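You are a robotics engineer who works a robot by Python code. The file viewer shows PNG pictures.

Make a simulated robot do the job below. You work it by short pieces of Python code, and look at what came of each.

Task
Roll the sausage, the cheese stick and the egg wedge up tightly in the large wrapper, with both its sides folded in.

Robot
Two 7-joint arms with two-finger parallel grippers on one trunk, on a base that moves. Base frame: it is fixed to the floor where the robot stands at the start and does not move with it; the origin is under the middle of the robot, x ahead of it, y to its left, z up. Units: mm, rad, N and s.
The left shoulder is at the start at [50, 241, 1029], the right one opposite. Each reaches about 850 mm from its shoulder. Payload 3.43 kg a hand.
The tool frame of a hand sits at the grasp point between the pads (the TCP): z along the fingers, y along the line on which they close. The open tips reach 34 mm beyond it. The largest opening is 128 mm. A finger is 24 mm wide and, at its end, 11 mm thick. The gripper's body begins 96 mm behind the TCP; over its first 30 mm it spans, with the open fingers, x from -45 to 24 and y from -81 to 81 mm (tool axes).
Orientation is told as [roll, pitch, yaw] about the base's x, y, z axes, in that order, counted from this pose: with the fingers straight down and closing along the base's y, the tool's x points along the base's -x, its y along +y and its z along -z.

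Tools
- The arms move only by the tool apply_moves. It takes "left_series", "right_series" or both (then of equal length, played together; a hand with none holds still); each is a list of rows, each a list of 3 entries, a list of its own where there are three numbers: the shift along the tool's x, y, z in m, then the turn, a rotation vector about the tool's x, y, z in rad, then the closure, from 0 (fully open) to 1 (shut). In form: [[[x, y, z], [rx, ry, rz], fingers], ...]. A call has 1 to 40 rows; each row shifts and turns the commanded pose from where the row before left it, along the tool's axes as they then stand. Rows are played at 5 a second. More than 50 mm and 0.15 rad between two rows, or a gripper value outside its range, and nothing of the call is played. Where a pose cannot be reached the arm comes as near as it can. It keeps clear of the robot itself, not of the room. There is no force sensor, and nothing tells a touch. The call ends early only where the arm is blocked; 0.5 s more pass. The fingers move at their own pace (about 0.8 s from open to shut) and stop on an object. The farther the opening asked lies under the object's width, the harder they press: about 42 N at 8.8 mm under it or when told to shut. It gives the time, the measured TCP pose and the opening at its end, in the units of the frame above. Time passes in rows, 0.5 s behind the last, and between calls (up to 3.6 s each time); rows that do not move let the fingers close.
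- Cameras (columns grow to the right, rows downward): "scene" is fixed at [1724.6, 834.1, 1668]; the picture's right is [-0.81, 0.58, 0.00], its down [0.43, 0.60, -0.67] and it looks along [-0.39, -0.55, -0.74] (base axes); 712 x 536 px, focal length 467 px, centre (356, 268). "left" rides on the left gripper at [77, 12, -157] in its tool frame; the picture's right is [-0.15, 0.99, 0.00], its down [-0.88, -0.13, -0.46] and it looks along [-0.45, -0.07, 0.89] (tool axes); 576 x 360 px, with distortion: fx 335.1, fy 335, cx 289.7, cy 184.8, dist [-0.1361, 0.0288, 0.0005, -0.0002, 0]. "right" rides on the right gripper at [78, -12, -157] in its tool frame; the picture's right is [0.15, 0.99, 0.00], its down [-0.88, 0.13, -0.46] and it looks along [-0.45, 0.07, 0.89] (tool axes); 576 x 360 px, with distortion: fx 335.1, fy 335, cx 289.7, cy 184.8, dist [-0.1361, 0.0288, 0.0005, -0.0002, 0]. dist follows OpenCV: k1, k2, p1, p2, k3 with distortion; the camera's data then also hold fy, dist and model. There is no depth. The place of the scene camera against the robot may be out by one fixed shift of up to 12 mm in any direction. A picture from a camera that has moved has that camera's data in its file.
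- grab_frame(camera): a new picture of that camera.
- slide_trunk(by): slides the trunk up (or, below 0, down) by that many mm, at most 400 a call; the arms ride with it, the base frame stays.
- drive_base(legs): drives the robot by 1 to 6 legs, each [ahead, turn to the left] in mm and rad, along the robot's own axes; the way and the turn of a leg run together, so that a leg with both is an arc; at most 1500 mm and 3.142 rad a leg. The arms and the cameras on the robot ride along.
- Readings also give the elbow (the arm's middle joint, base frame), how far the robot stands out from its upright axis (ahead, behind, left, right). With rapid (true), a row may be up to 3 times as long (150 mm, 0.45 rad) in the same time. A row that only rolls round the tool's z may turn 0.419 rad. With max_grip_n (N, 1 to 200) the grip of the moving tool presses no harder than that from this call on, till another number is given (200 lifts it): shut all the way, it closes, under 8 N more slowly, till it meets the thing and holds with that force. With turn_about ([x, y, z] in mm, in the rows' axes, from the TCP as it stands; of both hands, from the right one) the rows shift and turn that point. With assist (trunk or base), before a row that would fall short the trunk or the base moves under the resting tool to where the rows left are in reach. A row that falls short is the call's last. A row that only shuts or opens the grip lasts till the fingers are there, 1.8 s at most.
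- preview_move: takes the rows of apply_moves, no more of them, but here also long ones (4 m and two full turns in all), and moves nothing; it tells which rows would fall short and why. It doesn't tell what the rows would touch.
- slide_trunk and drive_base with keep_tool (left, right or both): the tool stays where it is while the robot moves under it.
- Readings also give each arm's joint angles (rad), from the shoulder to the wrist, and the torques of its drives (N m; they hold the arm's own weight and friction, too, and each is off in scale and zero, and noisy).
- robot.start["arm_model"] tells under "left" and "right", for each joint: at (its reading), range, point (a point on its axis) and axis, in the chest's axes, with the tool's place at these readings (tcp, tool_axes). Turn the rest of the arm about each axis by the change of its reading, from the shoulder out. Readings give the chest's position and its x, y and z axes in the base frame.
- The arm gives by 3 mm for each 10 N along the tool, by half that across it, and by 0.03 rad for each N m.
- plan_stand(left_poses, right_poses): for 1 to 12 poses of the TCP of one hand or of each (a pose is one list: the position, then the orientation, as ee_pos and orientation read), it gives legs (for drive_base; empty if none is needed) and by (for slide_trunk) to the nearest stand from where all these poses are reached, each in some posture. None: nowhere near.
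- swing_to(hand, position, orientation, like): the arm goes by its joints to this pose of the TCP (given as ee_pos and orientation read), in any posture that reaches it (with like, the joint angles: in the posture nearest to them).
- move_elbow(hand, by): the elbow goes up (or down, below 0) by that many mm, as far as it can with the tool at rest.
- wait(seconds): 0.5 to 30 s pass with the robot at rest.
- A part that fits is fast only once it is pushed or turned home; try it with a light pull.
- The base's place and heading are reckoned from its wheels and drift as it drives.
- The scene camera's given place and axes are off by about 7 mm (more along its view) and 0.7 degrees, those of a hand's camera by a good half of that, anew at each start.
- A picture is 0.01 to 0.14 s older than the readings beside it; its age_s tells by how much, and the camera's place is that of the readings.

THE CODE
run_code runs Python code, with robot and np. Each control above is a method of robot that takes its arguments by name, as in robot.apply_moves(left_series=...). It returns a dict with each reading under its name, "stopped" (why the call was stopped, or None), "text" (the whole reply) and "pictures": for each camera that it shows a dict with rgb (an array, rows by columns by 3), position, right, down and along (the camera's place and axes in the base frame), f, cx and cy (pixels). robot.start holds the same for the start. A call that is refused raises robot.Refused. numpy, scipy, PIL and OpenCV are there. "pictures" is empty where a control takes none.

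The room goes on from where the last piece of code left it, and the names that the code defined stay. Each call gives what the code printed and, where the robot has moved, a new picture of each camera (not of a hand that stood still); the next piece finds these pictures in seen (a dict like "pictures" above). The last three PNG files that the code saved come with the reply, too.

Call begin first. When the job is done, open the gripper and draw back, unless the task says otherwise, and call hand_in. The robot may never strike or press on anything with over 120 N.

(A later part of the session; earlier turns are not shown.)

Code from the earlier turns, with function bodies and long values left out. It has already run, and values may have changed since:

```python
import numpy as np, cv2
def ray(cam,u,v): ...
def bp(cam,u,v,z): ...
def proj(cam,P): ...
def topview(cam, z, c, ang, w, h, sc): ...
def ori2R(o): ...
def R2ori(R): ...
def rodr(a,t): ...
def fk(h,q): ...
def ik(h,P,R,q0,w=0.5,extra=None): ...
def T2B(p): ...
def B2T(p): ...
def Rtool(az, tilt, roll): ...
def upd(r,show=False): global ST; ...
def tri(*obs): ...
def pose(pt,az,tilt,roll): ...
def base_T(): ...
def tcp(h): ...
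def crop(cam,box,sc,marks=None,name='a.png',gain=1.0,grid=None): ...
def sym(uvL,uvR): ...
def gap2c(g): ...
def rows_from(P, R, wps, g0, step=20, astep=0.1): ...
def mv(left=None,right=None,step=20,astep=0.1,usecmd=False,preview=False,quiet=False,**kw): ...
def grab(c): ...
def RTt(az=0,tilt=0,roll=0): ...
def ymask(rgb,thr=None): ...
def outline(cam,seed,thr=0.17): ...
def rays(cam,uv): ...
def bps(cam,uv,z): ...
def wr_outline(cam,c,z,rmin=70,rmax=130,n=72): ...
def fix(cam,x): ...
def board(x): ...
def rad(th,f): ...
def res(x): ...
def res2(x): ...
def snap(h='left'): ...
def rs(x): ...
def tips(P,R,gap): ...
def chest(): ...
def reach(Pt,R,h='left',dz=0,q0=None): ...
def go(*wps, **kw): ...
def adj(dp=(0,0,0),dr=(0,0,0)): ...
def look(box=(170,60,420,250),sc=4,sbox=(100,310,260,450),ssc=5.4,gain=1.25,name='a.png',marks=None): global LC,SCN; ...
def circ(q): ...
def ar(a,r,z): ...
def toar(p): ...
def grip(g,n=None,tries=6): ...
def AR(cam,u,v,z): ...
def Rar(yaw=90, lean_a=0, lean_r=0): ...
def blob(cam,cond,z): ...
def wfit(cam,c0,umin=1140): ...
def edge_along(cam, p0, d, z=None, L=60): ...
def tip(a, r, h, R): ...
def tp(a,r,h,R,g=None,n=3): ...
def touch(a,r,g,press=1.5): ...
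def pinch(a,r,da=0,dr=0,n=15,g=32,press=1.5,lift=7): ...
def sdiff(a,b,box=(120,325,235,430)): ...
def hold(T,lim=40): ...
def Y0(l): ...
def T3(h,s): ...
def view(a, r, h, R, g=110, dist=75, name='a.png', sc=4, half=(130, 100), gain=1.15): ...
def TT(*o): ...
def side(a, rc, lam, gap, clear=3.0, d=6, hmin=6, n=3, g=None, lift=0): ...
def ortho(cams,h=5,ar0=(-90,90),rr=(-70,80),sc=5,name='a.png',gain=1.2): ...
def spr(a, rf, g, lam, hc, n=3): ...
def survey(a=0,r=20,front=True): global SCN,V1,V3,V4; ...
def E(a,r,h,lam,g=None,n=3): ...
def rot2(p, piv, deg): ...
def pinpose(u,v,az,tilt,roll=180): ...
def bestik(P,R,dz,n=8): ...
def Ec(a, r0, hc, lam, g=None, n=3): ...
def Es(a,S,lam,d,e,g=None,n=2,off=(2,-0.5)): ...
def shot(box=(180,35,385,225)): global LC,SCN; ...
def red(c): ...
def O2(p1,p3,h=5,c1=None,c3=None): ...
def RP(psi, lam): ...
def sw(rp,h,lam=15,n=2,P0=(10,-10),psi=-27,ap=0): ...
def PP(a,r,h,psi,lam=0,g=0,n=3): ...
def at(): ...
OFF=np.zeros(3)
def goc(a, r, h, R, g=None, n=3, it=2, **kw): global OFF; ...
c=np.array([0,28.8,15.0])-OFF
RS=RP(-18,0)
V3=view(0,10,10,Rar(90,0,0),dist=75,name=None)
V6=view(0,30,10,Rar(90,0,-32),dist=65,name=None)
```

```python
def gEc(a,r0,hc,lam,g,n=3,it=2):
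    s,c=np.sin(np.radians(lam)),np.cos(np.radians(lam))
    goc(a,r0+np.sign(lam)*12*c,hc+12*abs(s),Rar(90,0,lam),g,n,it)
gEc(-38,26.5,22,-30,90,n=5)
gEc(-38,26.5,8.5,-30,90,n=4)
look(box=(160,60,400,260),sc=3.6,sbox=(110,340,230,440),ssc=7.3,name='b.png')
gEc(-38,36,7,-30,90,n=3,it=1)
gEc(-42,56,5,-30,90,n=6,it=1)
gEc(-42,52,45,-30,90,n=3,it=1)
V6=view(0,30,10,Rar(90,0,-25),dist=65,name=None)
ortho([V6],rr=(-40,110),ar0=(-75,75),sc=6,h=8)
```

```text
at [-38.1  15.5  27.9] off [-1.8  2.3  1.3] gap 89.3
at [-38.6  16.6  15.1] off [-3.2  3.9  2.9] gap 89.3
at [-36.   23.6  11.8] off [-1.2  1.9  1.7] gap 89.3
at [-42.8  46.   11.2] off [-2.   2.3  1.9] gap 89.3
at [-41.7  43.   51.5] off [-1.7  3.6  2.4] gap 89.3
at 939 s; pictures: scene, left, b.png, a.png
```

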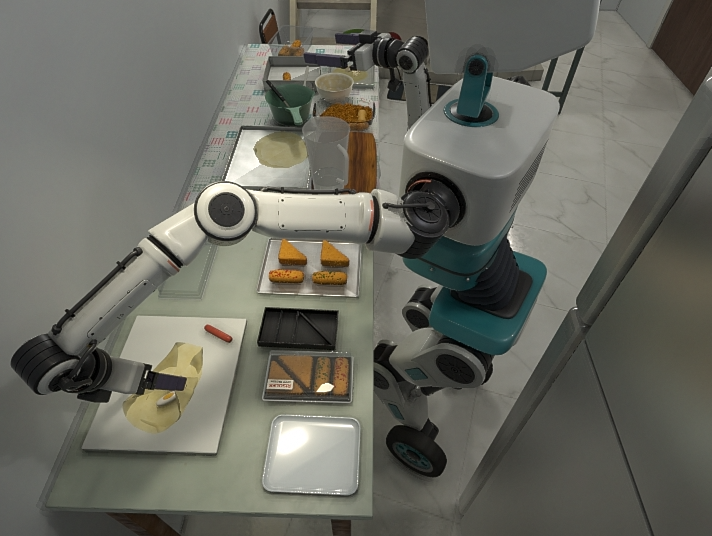

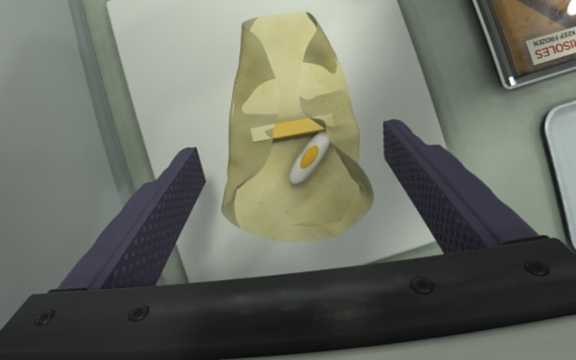

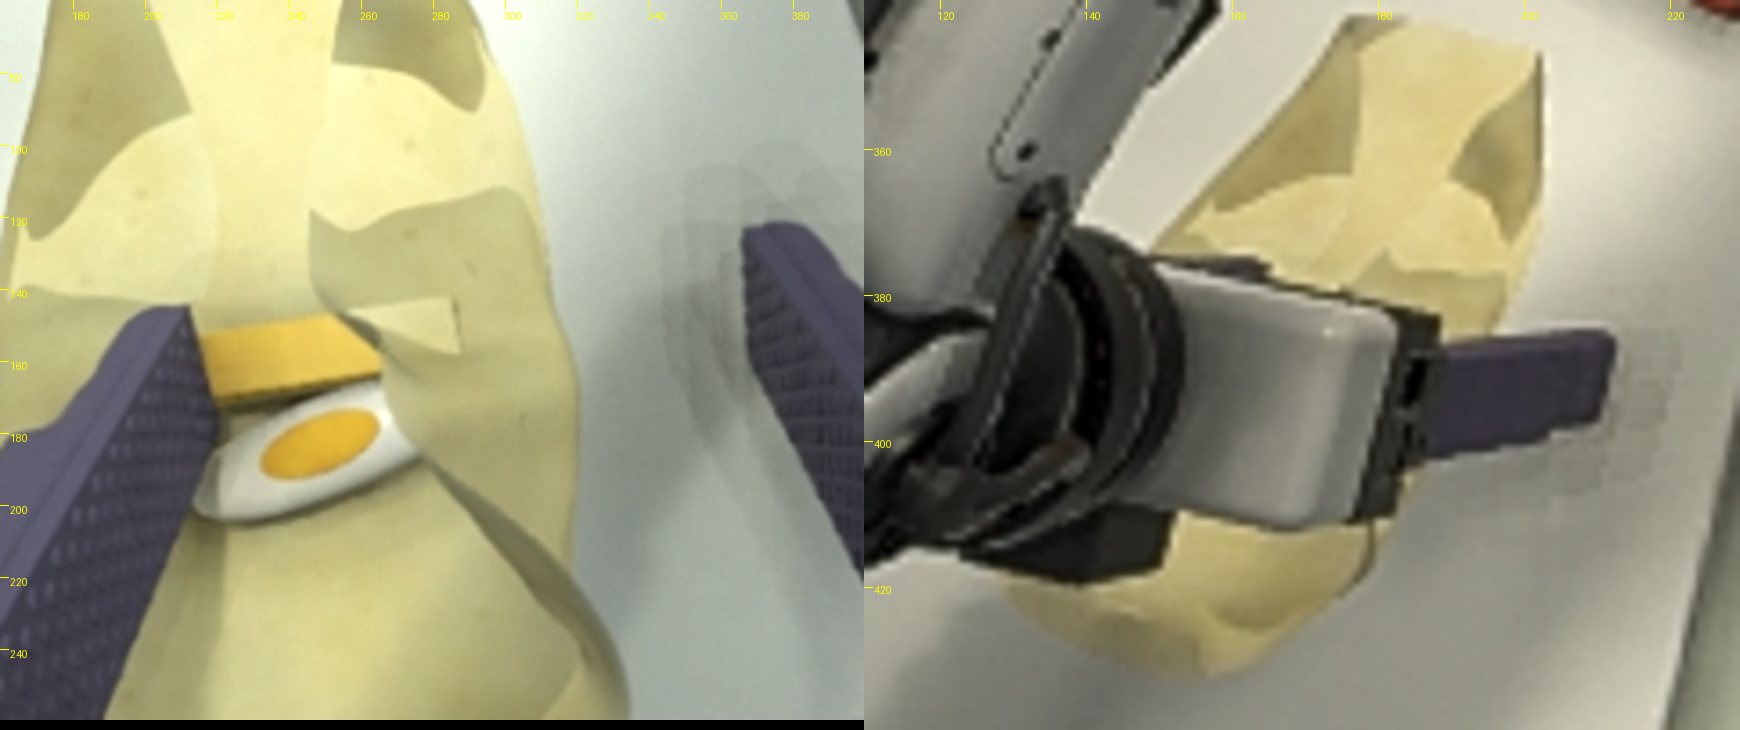

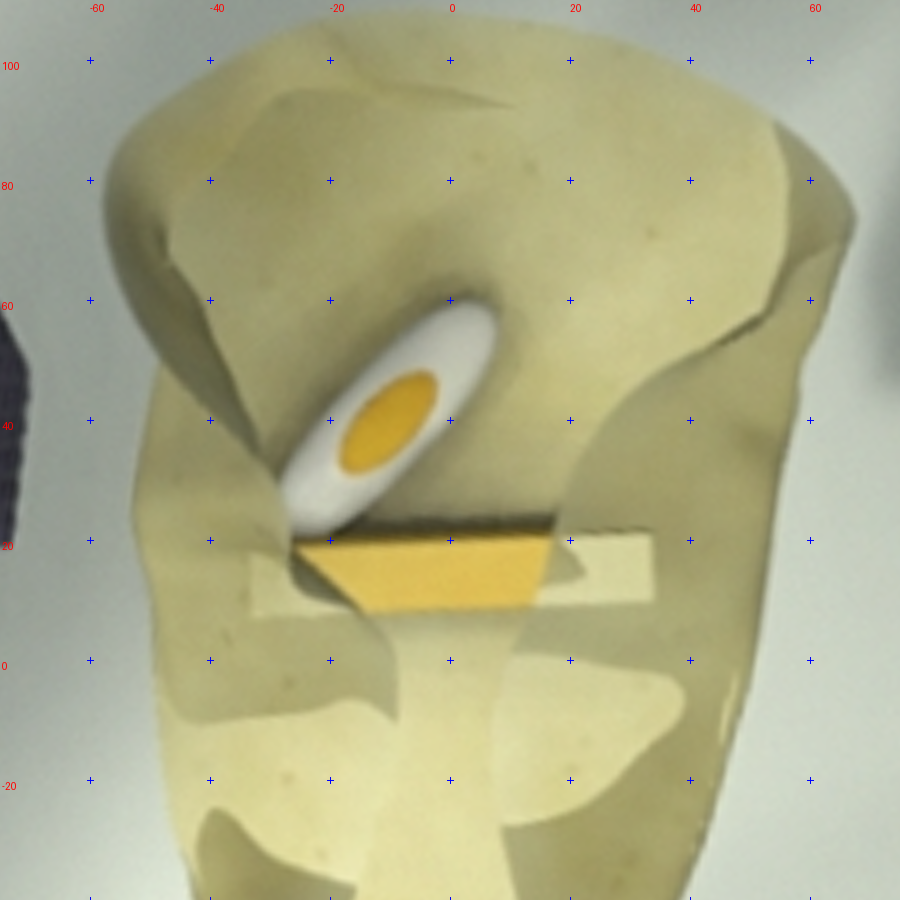

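```python
RG=RP(47,0)
r=go(tp(-4.4,46.6,70,RG,24,4),quiet=True,astep=0.14)
goc(-4.4,46.6,20,RG,23,n=4)
goc(-4.4,46.6,3.3,RG,23,n=4)
look(box=(190,60,400,260),sc=3.6,sbox=(110,340,230,440),ssc=7.3,name='b.png')
grip(6,4)
r=go(tp(0,52,9,RG,6,3),tp(2,55,60,RG,6,4),quiet=True)
look(box=(190,60,400,260),sc=3.6,sbox=(110,340,230,440),ssc=7.3)
```

```text
at [-3.7 46.8 20.5] off [-0.7  1.7  1.6] gap 24.3
at [-5.  46.9  2.9] off [-1.3  2.   1.2] gap 24.3
gap 16.1
at 948 s; pictures: scene, left, b.png, a.png
```

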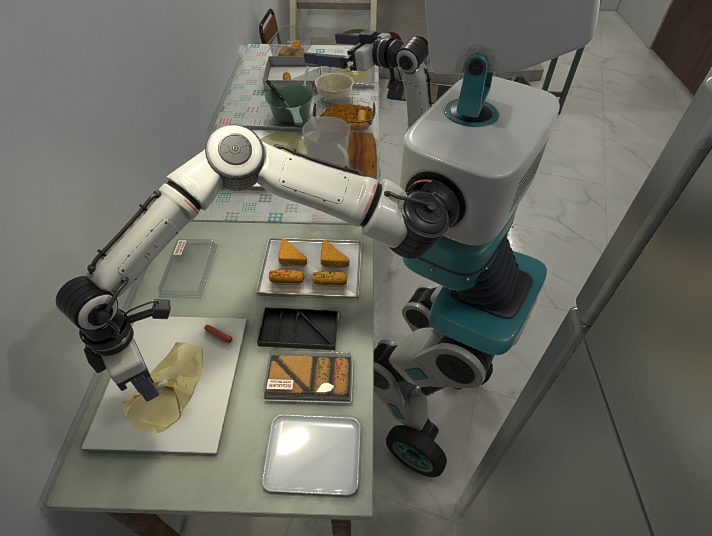

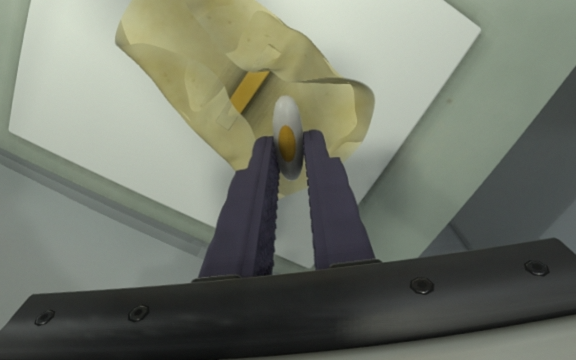

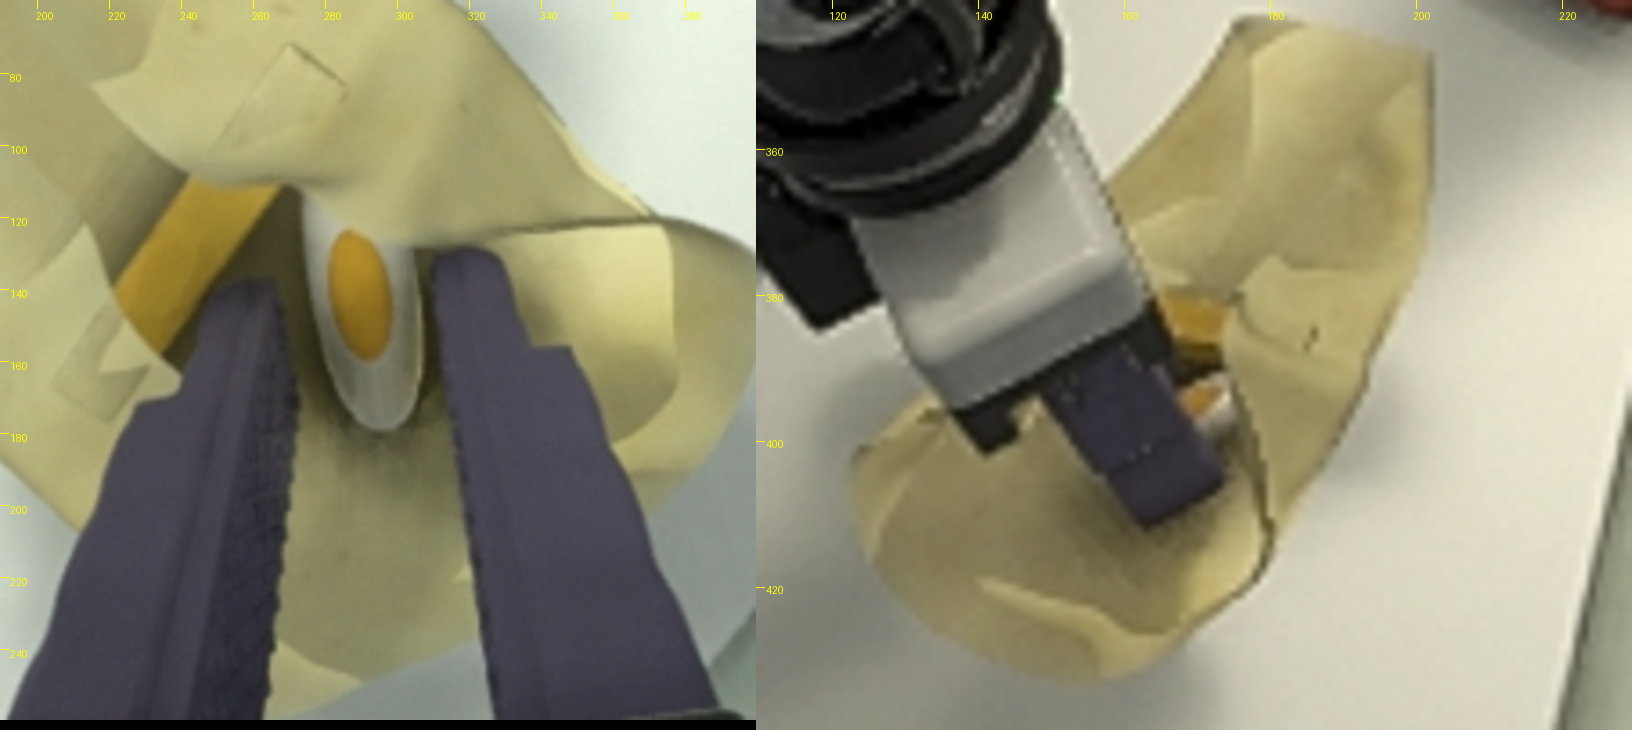

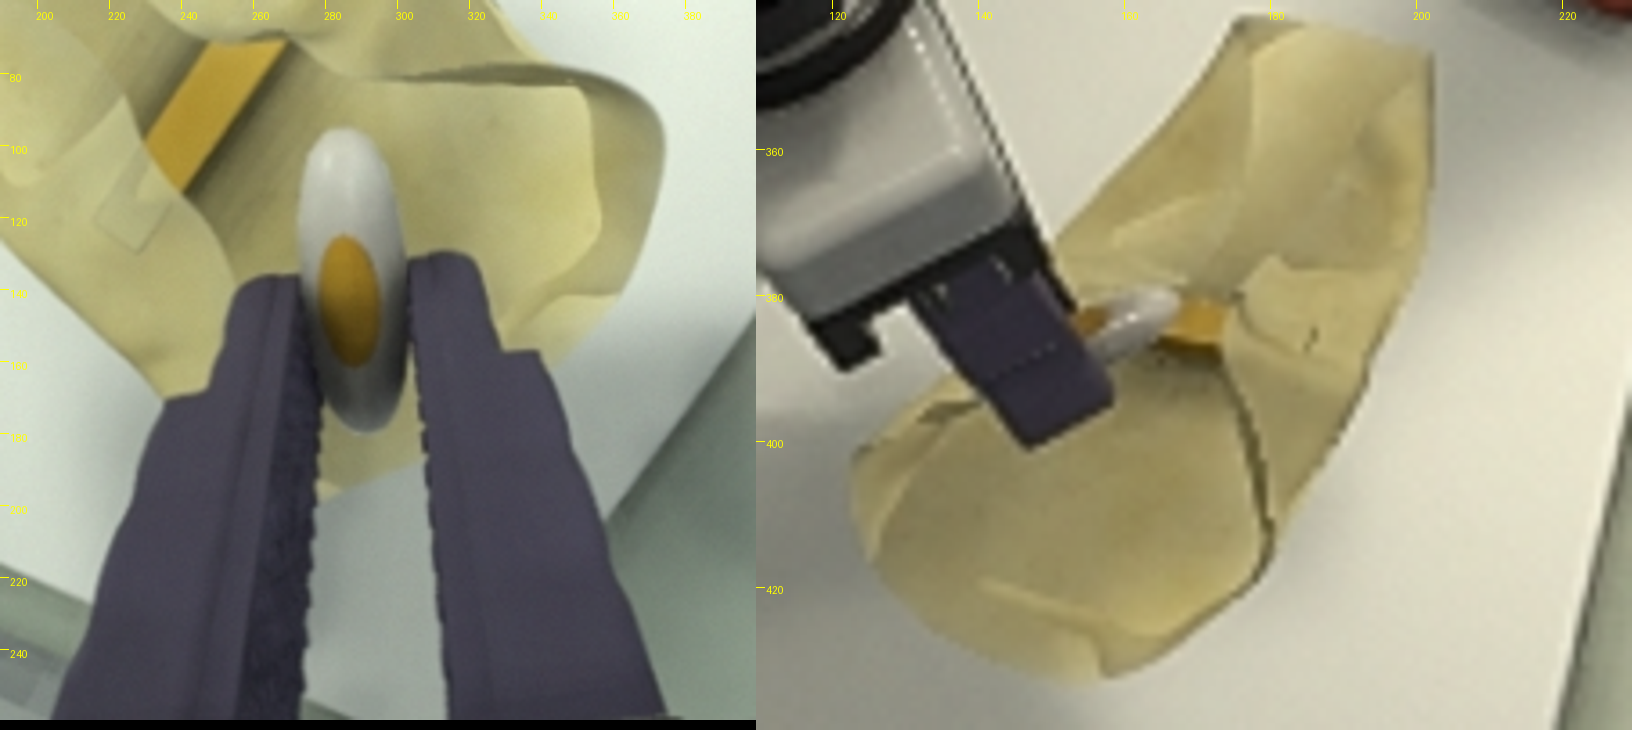

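```python
RG=RP(0,0)
r=go(tp(5,40,70,RP(35,0),6,2),tp(48,-118,60,RG,6,8),quiet=True)
goc(48,-118,12,RG,6,n=4,it=1)
goc(48,-118,2.2,RG,6,n=4)
grip(25,4)
r=go(tp(48,-118,50,RG,27,4),tp(-20,-30,90,Rar(90,0,0),60,3),quiet=True,astep=0.14,max_grip_n=200)
goc(-34.5,-10,25,Rar(90,0,0),60,n=4,it=1)
goc(-34.5,-10,4,Rar(90,0,0),60,n=4)
goc(-34.5,8,4,Rar(90,0,0),60,n=7,it=1)
goc(-34.5,3,5,Rar(90,0,0),60,n=2,it=1)
goc(-34.5,3,50,Rar(90,0,0),60,n=3,it=1)
V6=view(0,30,10,Rar(90,0,-25),dist=65,name=None)
ortho([V6],rr=(-40,120),ar0=(-75,75),sc=6,h=8)
```

```text
at [  47.7 -117.8   12.4] off [-1.6  2.2  1.6] gap 16.1
at [  48.  -117.8    2.5] off [-1.4  1.7  1.9] gap 16.1
gap 25.4
at [-35.  -11.4  22.8] off [-1.9  0.3 -0.3] gap 59.9
at [-32.8  -9.1   5.1] off [-1.1  0.9  2.9] gap 59.9
at [-34.4   8.9   2.3] off [-1.   1.8  1.2] gap 59.9
at [-35.7   1.3   5. ] off [-2.2  0.1  1.2] gap 59.9
at [-34.4   4.9  49.9] off [-2.1  2.   1.1] gap 59.9
at 966 s; pictures: scene, left, a.png
```

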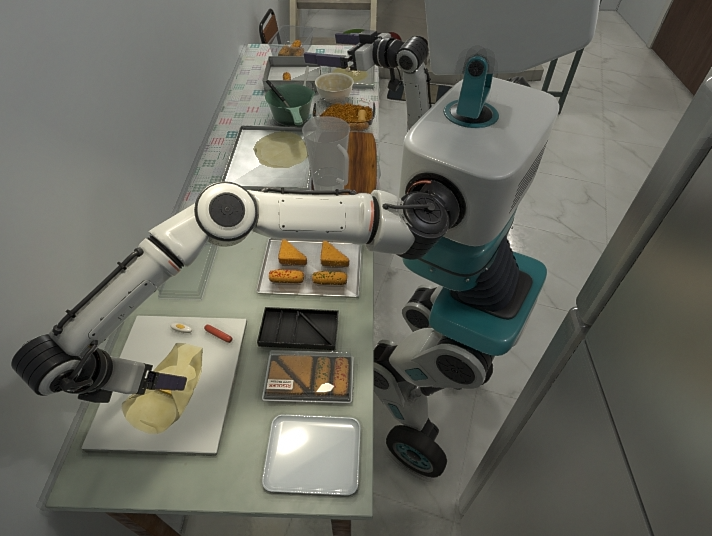

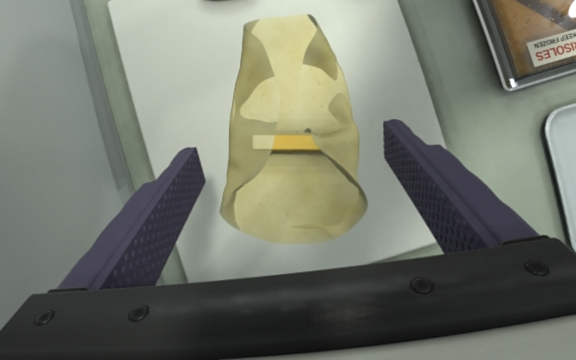

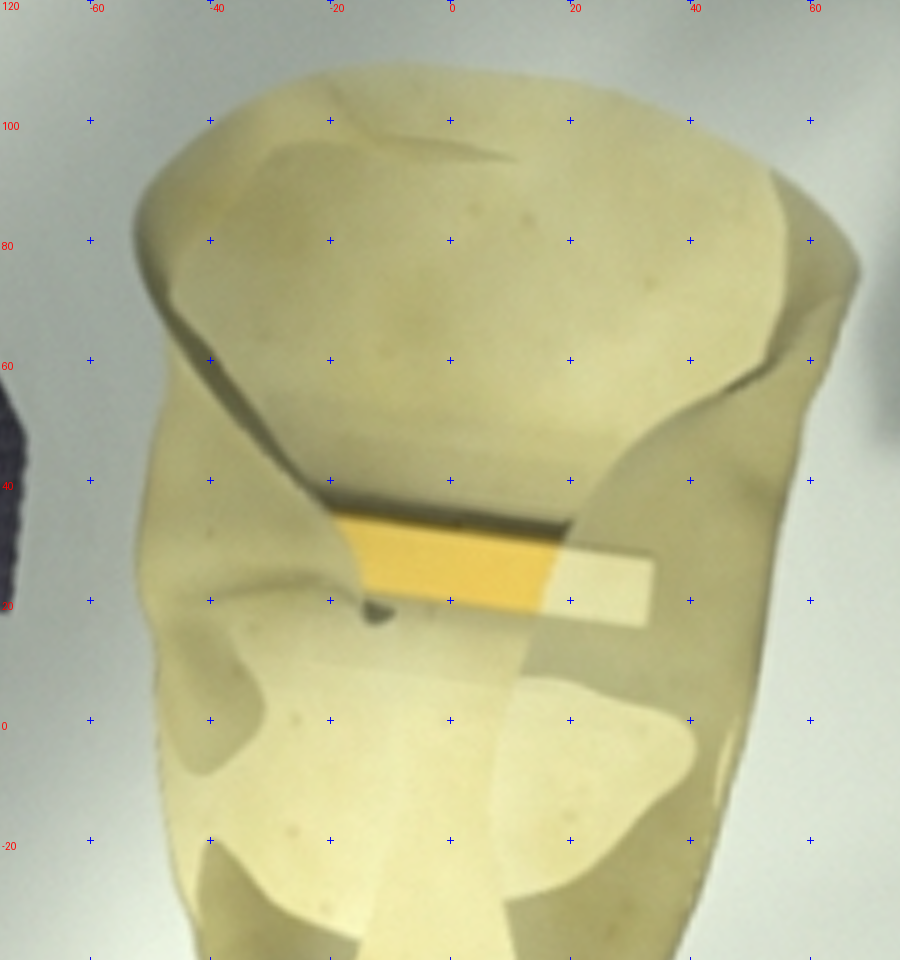

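```python
r=go(tp(-45,-110,90,RP(-18,0),60,4),quiet=True,astep=0.14)
c=view(-45,-120,8,RP(-18,0),g=60,dist=45,name=None)
p,q=red(c);P=AR(c,*p,801);Q=AR(c,*q,801);M=(P+Q)/2;ps=np.degrees(np.arctan((P-Q)[1]/(P-Q)[0]));print(np.linalg.norm(P-Q),M,ps)
RS=RP(ps,0)
goc(M[0],M[1],16,RS,32,n=4)
goc(M[0],M[1],3.5,RS,32)
grip(5,6)
r=go(tp(M[0],M[1],40,RS,5,4),tp(-40,-110,70,RS,5,2),tp(0,66,70,Y0(0),5,8),quiet=True)
goc(1,66,6.5,Y0(0),5,n=6)
goc(1,55,6.0,RP(-4,0),5,n=5)
look(box=(190,60,400,260),sc=3.6,sbox=(110,340,230,440),ssc=7.3)
```

```text
70.79576434971466 [ -48.5  -120.74  801.  ] -17.718178564911604
at [ -47.5 -120.6   14.2] off [-0.   1.9  0.9] gap 32.3
at [ -48.9 -121.8    3.7] off [-0.9  0.   1.1] gap 32.3
gap 14.4
at [ 0.5 66.6  6.2] off [-3.   2.3  0.6] gap 14.4
at [ 1.7 54.2  5.5] off [-1.1  0.8  0.8] gap 14.4
at 984 s; pictures: scene, left, a.png
```

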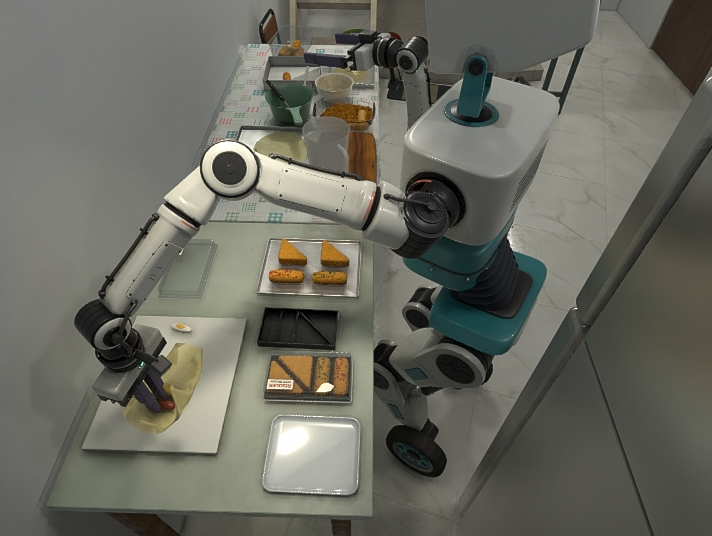

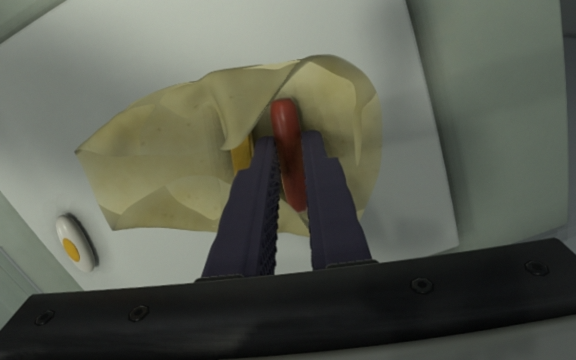

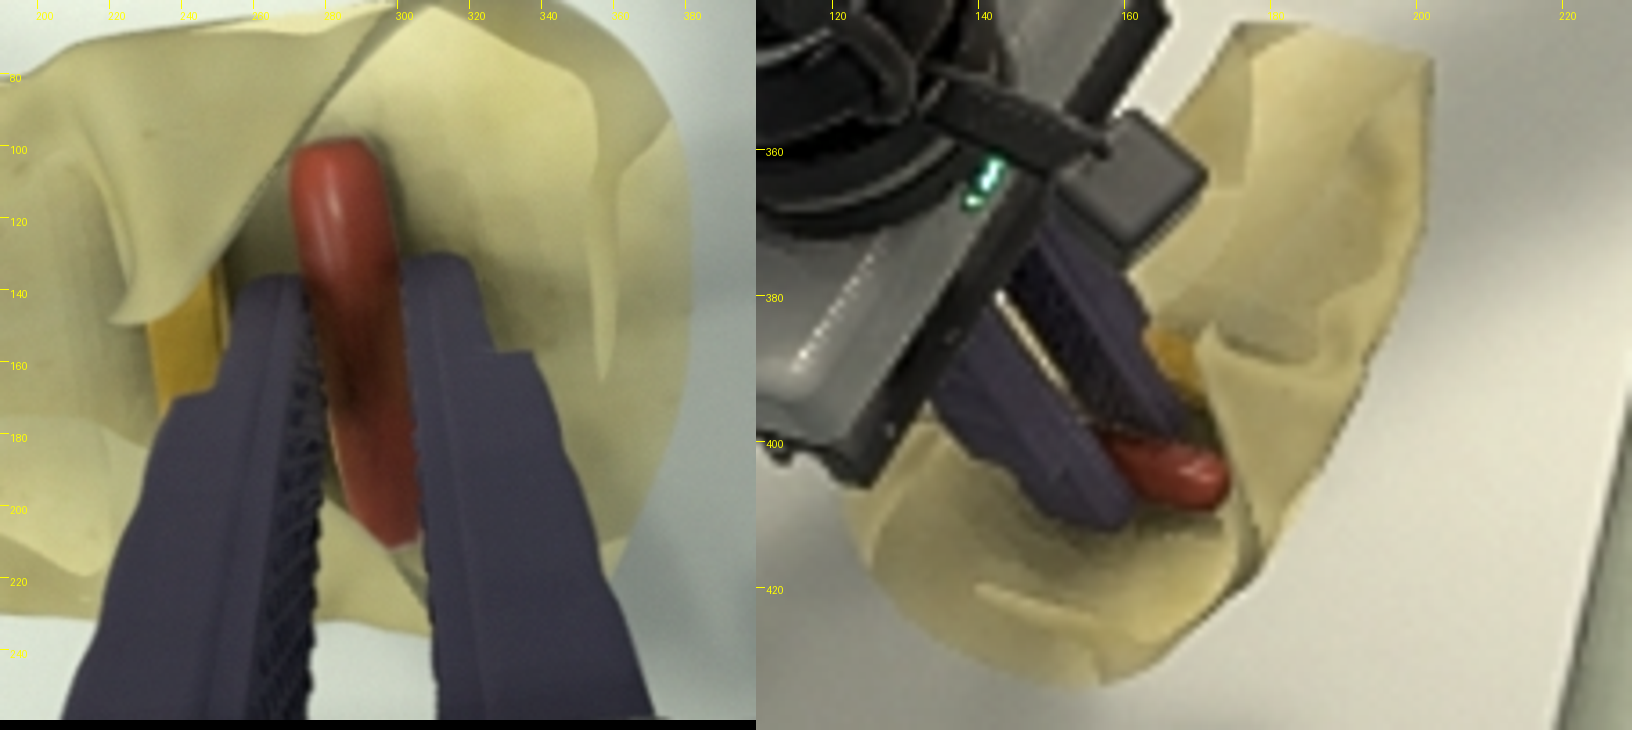

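```python
goc(1,54,4.8,RP(-4,0),5,n=2,it=1)
grip(20,6)
goc(1,54,26,RP(-4,0),20,n=5,it=1)
goc(1,82,26,RP(-4,0),0,n=4,it=1,max_grip_n=200)
goc(1,82,5,RP(-4,0),0,n=4)
goc(1,66,5,RP(-4,0),0,n=5,it=1)
goc(1,58,5,RP(-4,0),0,n=5)
look(box=(170,60,380,260),sc=3.6,sbox=(110,340,230,440),ssc=7.3,name='b.png')
goc(1,63,6,RP(-4,0),0,n=3,it=1)
goc(1,65,60,RP(-4,0),0,n=3,it=1)
r=go(tp(0,20,95,Rar(90,0,0),110,3),quiet=True,astep=0.14)
V3=view(0,10,10,Rar(90,0,0),dist=75,name=None)
V6=view(0,30,10,Rar(90,0,-30),dist=65,name=None)
ortho([V3,V6],rr=(-20,115),ar0=(-75,75),sc=6.3,h=14)
```

```text
at [-0.3 54.9  4.6] off [-2.4  1.7  0.6] gap 14.4
gap 20.6
at [ 1.8 54.7 26.7] off [-1.6  2.4  1.3] gap 20.6
at [ 1.  82.1 25.6] off [-1.6  2.5  0.9] gap 0.2
at [ 0.4 81.2  3.6] off [-1.4  0.6 -0.6] gap 0.2
at [ 0.3 66.8  5.7] off [-2.1  1.4  0.1] gap 0.2
at [ 1.4 58.3  4.8] off [-1.7  1.7 -0.1] gap 0.2
at [ 1.7 63.8  6.2] off [-1.   2.5  0.1] gap 0.2
at [ 2.1 64.1 61.1] off [0.1 1.6 1.2] gap 0.2
at 1000 s; pictures: scene, left, b.png, a.png
```

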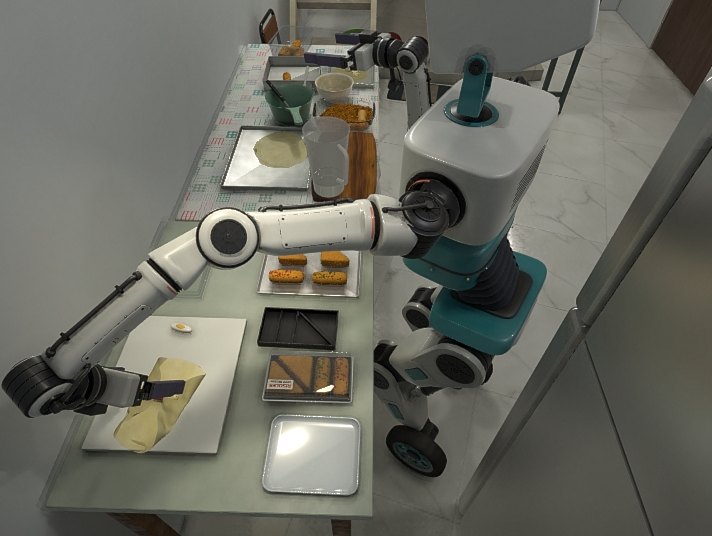

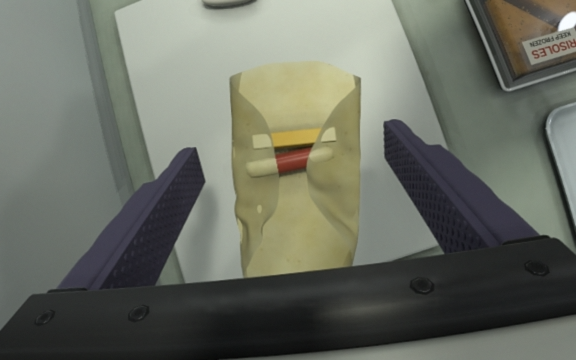

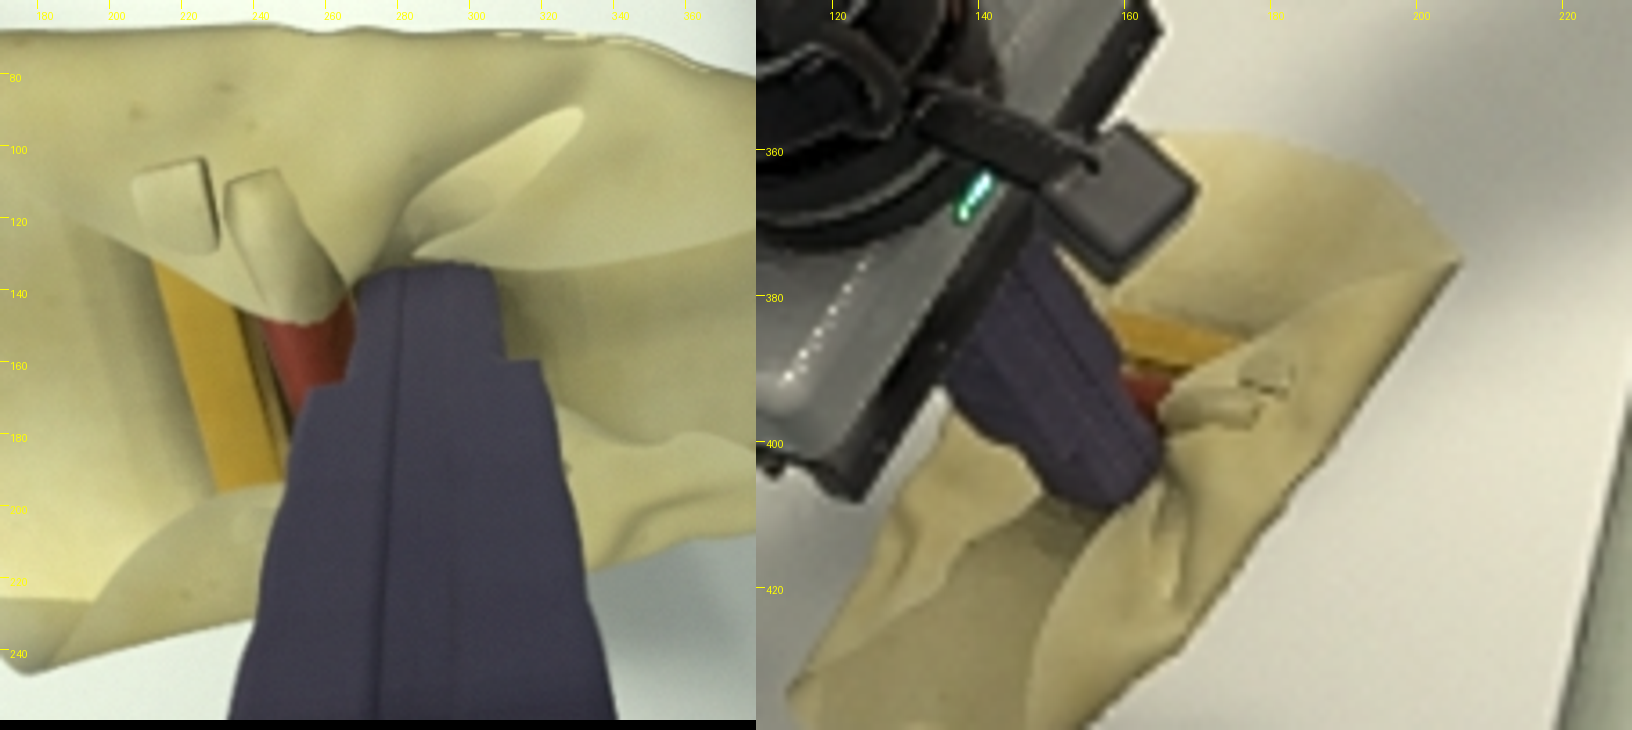

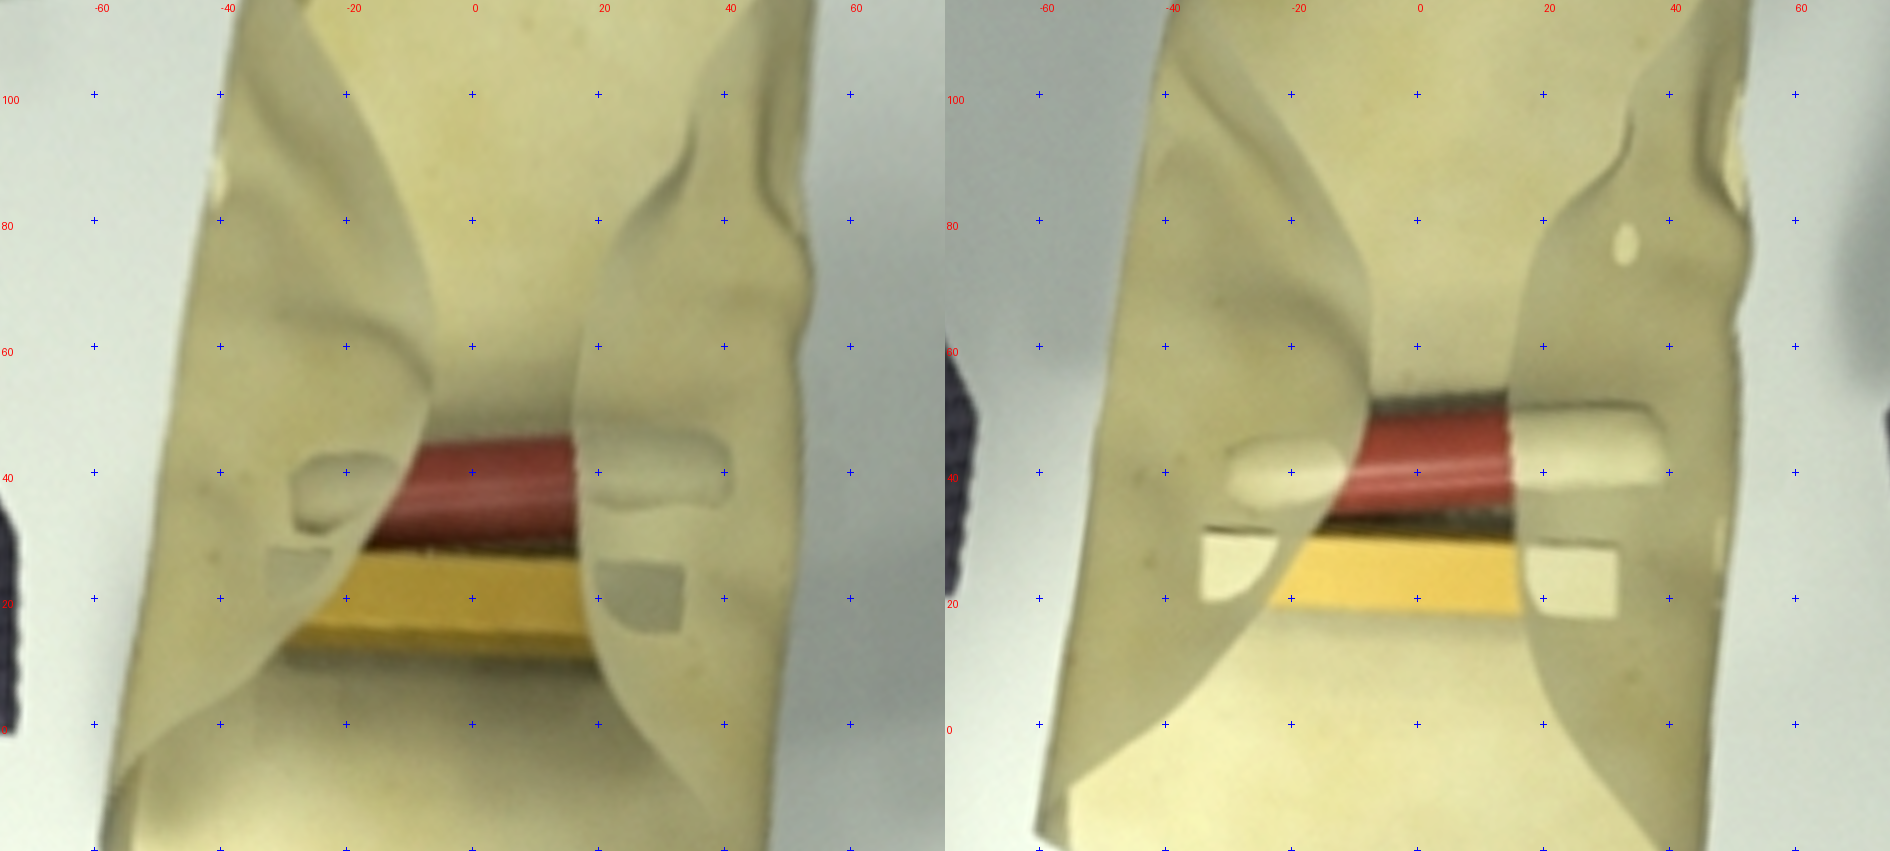

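```python
r=go(tp(0,40,110,Rar(90,0,0),110,3),quiet=True)
V3=view(0,45,10,Rar(90,0,0),dist=100,name=None)
s0=grab('scene');upd(robot.wait(seconds=3));print(sdiff(s0,grab('scene')))
V6=view(0,55,10,Rar(90,0,-22),dist=100,name=None)
ortho([V3,V6],rr=(-70,170),ar0=(-85,85),sc=4.6,h=2)
```

```text
0
at 1006 s; pictures: scene, left, a.png
```

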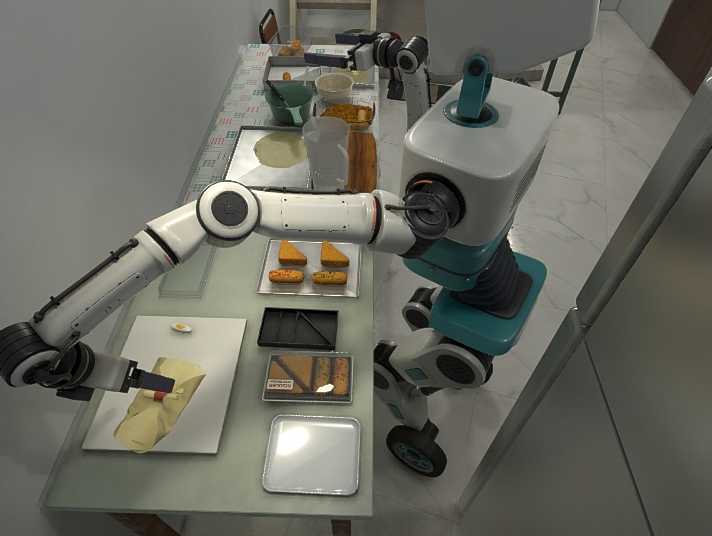

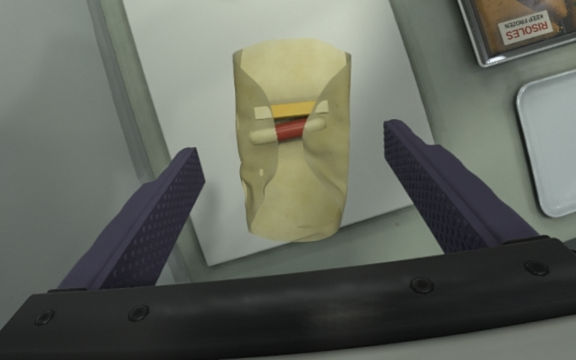

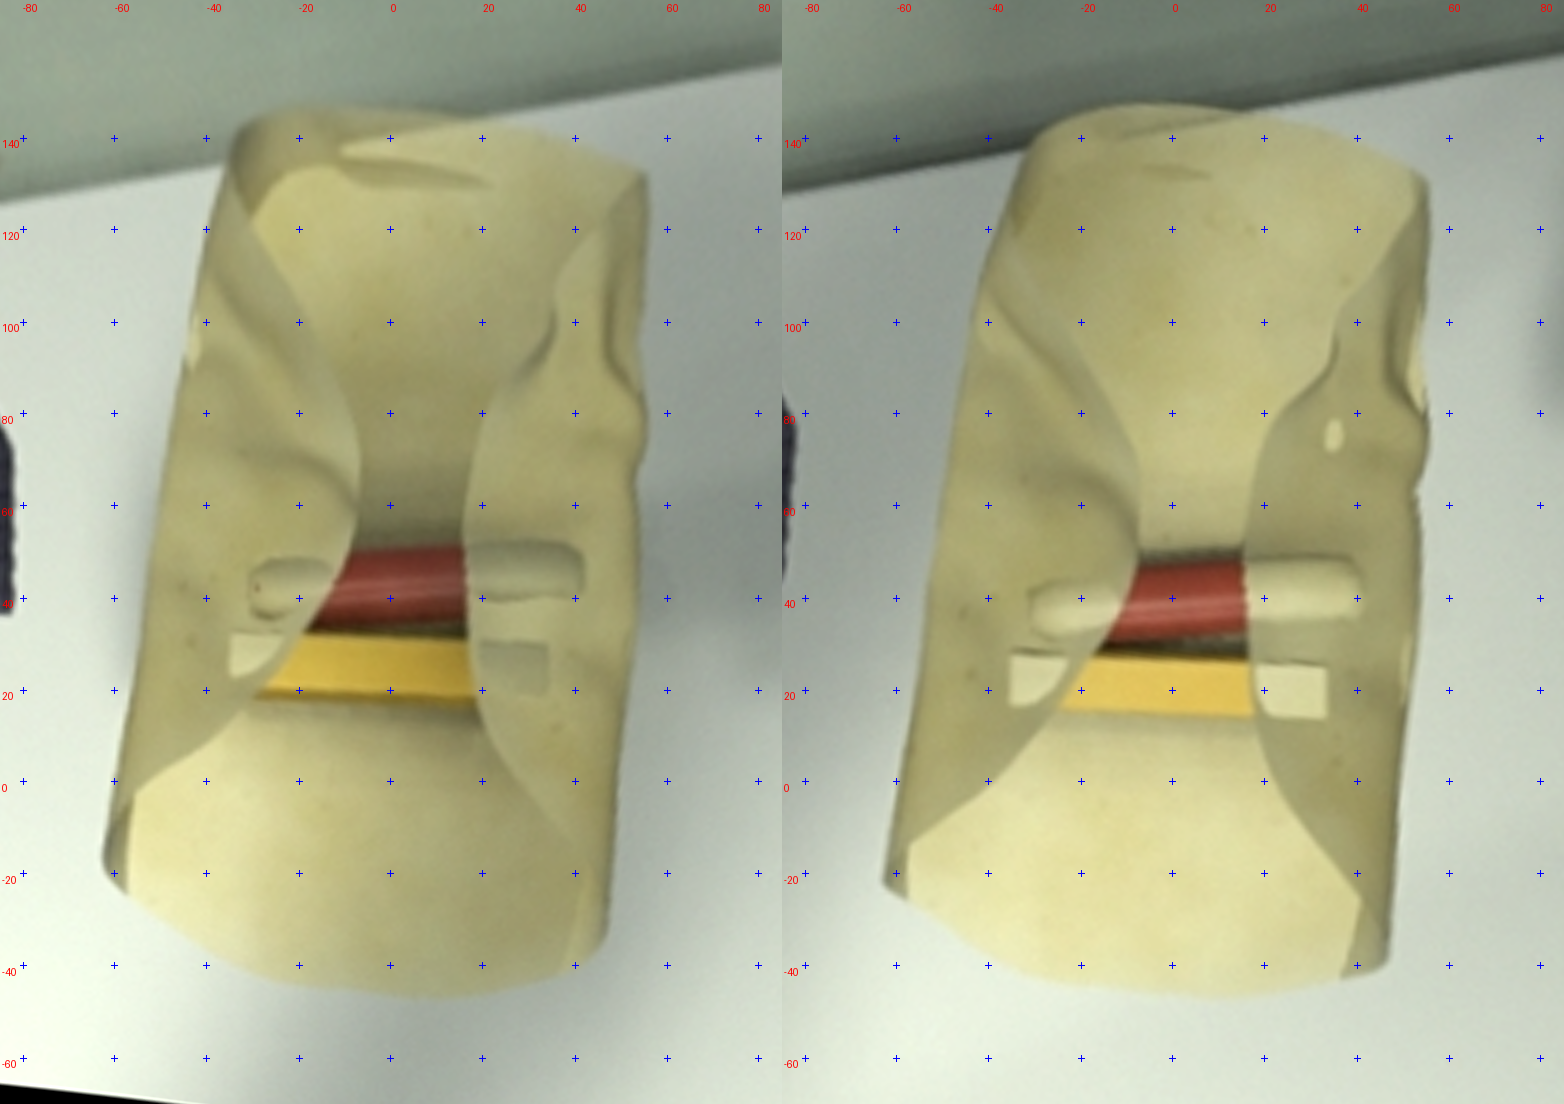

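```python
def press(a,r,R,g,extra=1.5,h0=6):
    # come down until the tips stop following, then 'extra' mm more
    goc(a,r,h0,R,g,n=4)
    c=np.array([a,r,h0])-OFF;o=OFF[2]
    for h in (2.5,1.0,0.0,-1.0,-2.0):
        go(tp(c[0],c[1],h-o,R,g,2),quiet=True);z=at()[2]
        if z-h>1.0: break
    hc=h-o-extra+1.0
    go(tp(c[0],c[1],hc,R,g,2),quiet=True);print('pressed',at(),'cmd',round(hc,1),'free offset',round(o,1))
    return np.array([c[0],c[1],hc])
R9=Rar(90,0,0)
r=go(tp(-6,-25,70,R9,0,4),quiet=True)
c=press(-6,-25,R9,0,extra=2)
r=go(tp(c[0]+2,c[1]-15,c[2],R9,0,5),quiet=True);print(at())
look(box=(160,40,420,270),sc=3.3,sbox=(100,320,240,460),ssc=5.4)
```

```text
at [ -4.9 -24.4   5.1] off [-0.3  2.9  0. ] gap 0.0
pressed [ -6.2 -27.2  -0.5] cmd -3.0 free offset 0.0
[ -4.7 -39.9  -1. ]
at 1015 s; pictures: scene, left, a.png
```

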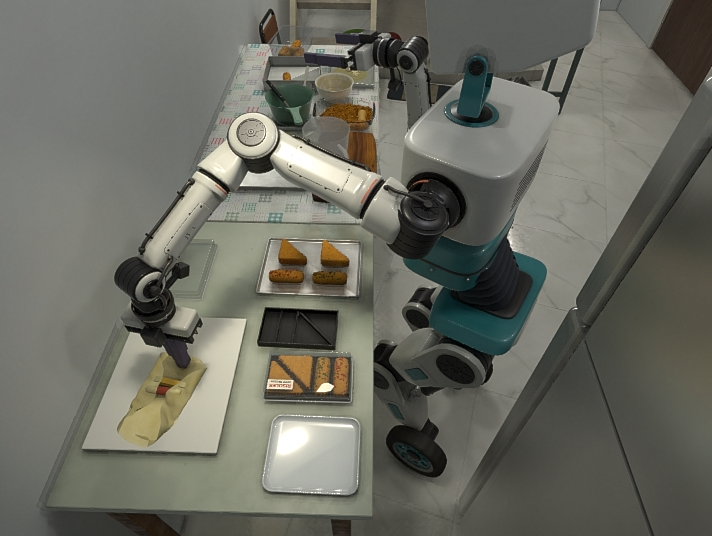

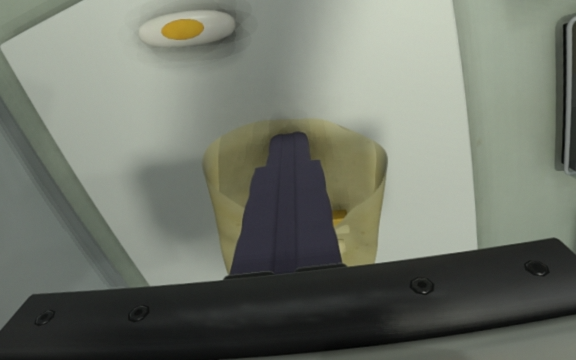

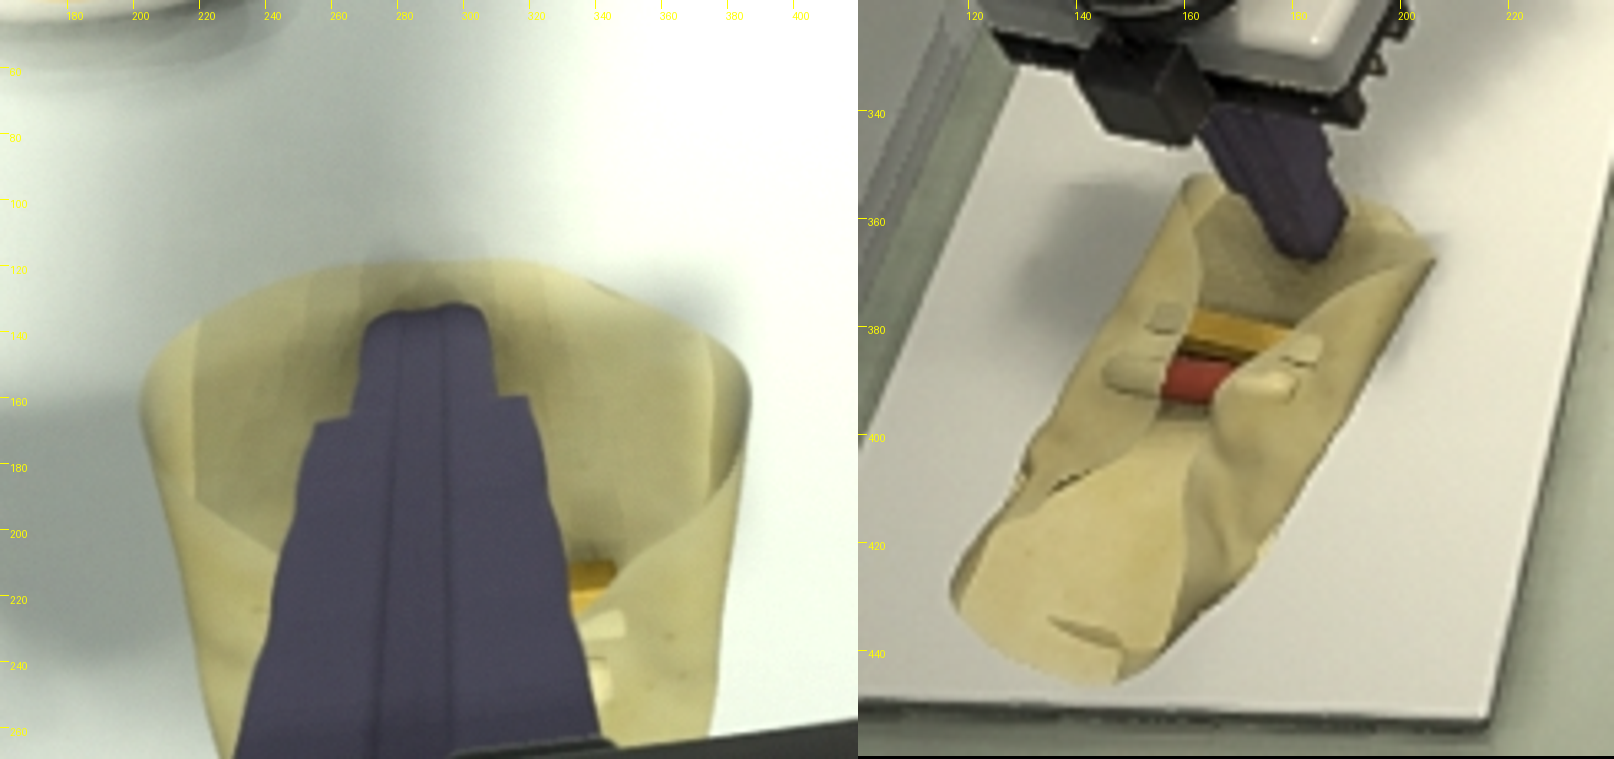

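```python
r=go(tp(c[0]+4,c[1]-30,c[2],Rar(93,0,0),0,5),tp(c[0]+5,c[1]-43,c[2],Rar(96,0,0),0,5),quiet=True);print(at())
r=go(tp(c[0]+5,c[1]-43,8,Rar(96,0,0),0,3),tp(c[0]+5,c[1]-43,60,R9,0,3),quiet=True)
def top(a=0,r=0,h=2,rr=None,dist=90,sc=4.6,ar0=(-85,85)):
    global V3,V6
    V6=view(a,r+10,10,Rar(90,0,-24),dist=dist,name=None)
    V3=view(a,r,10,Rar(90,0,0),dist=dist,name=None)
    ortho([V3,V6],rr=rr or (r-110,r+110),ar0=ar0,sc=sc,h=h)
top(0,5)
```

```text
[ -2.2 -66.5  -0.6]
at 1021 s; pictures: scene, left, a.png
```

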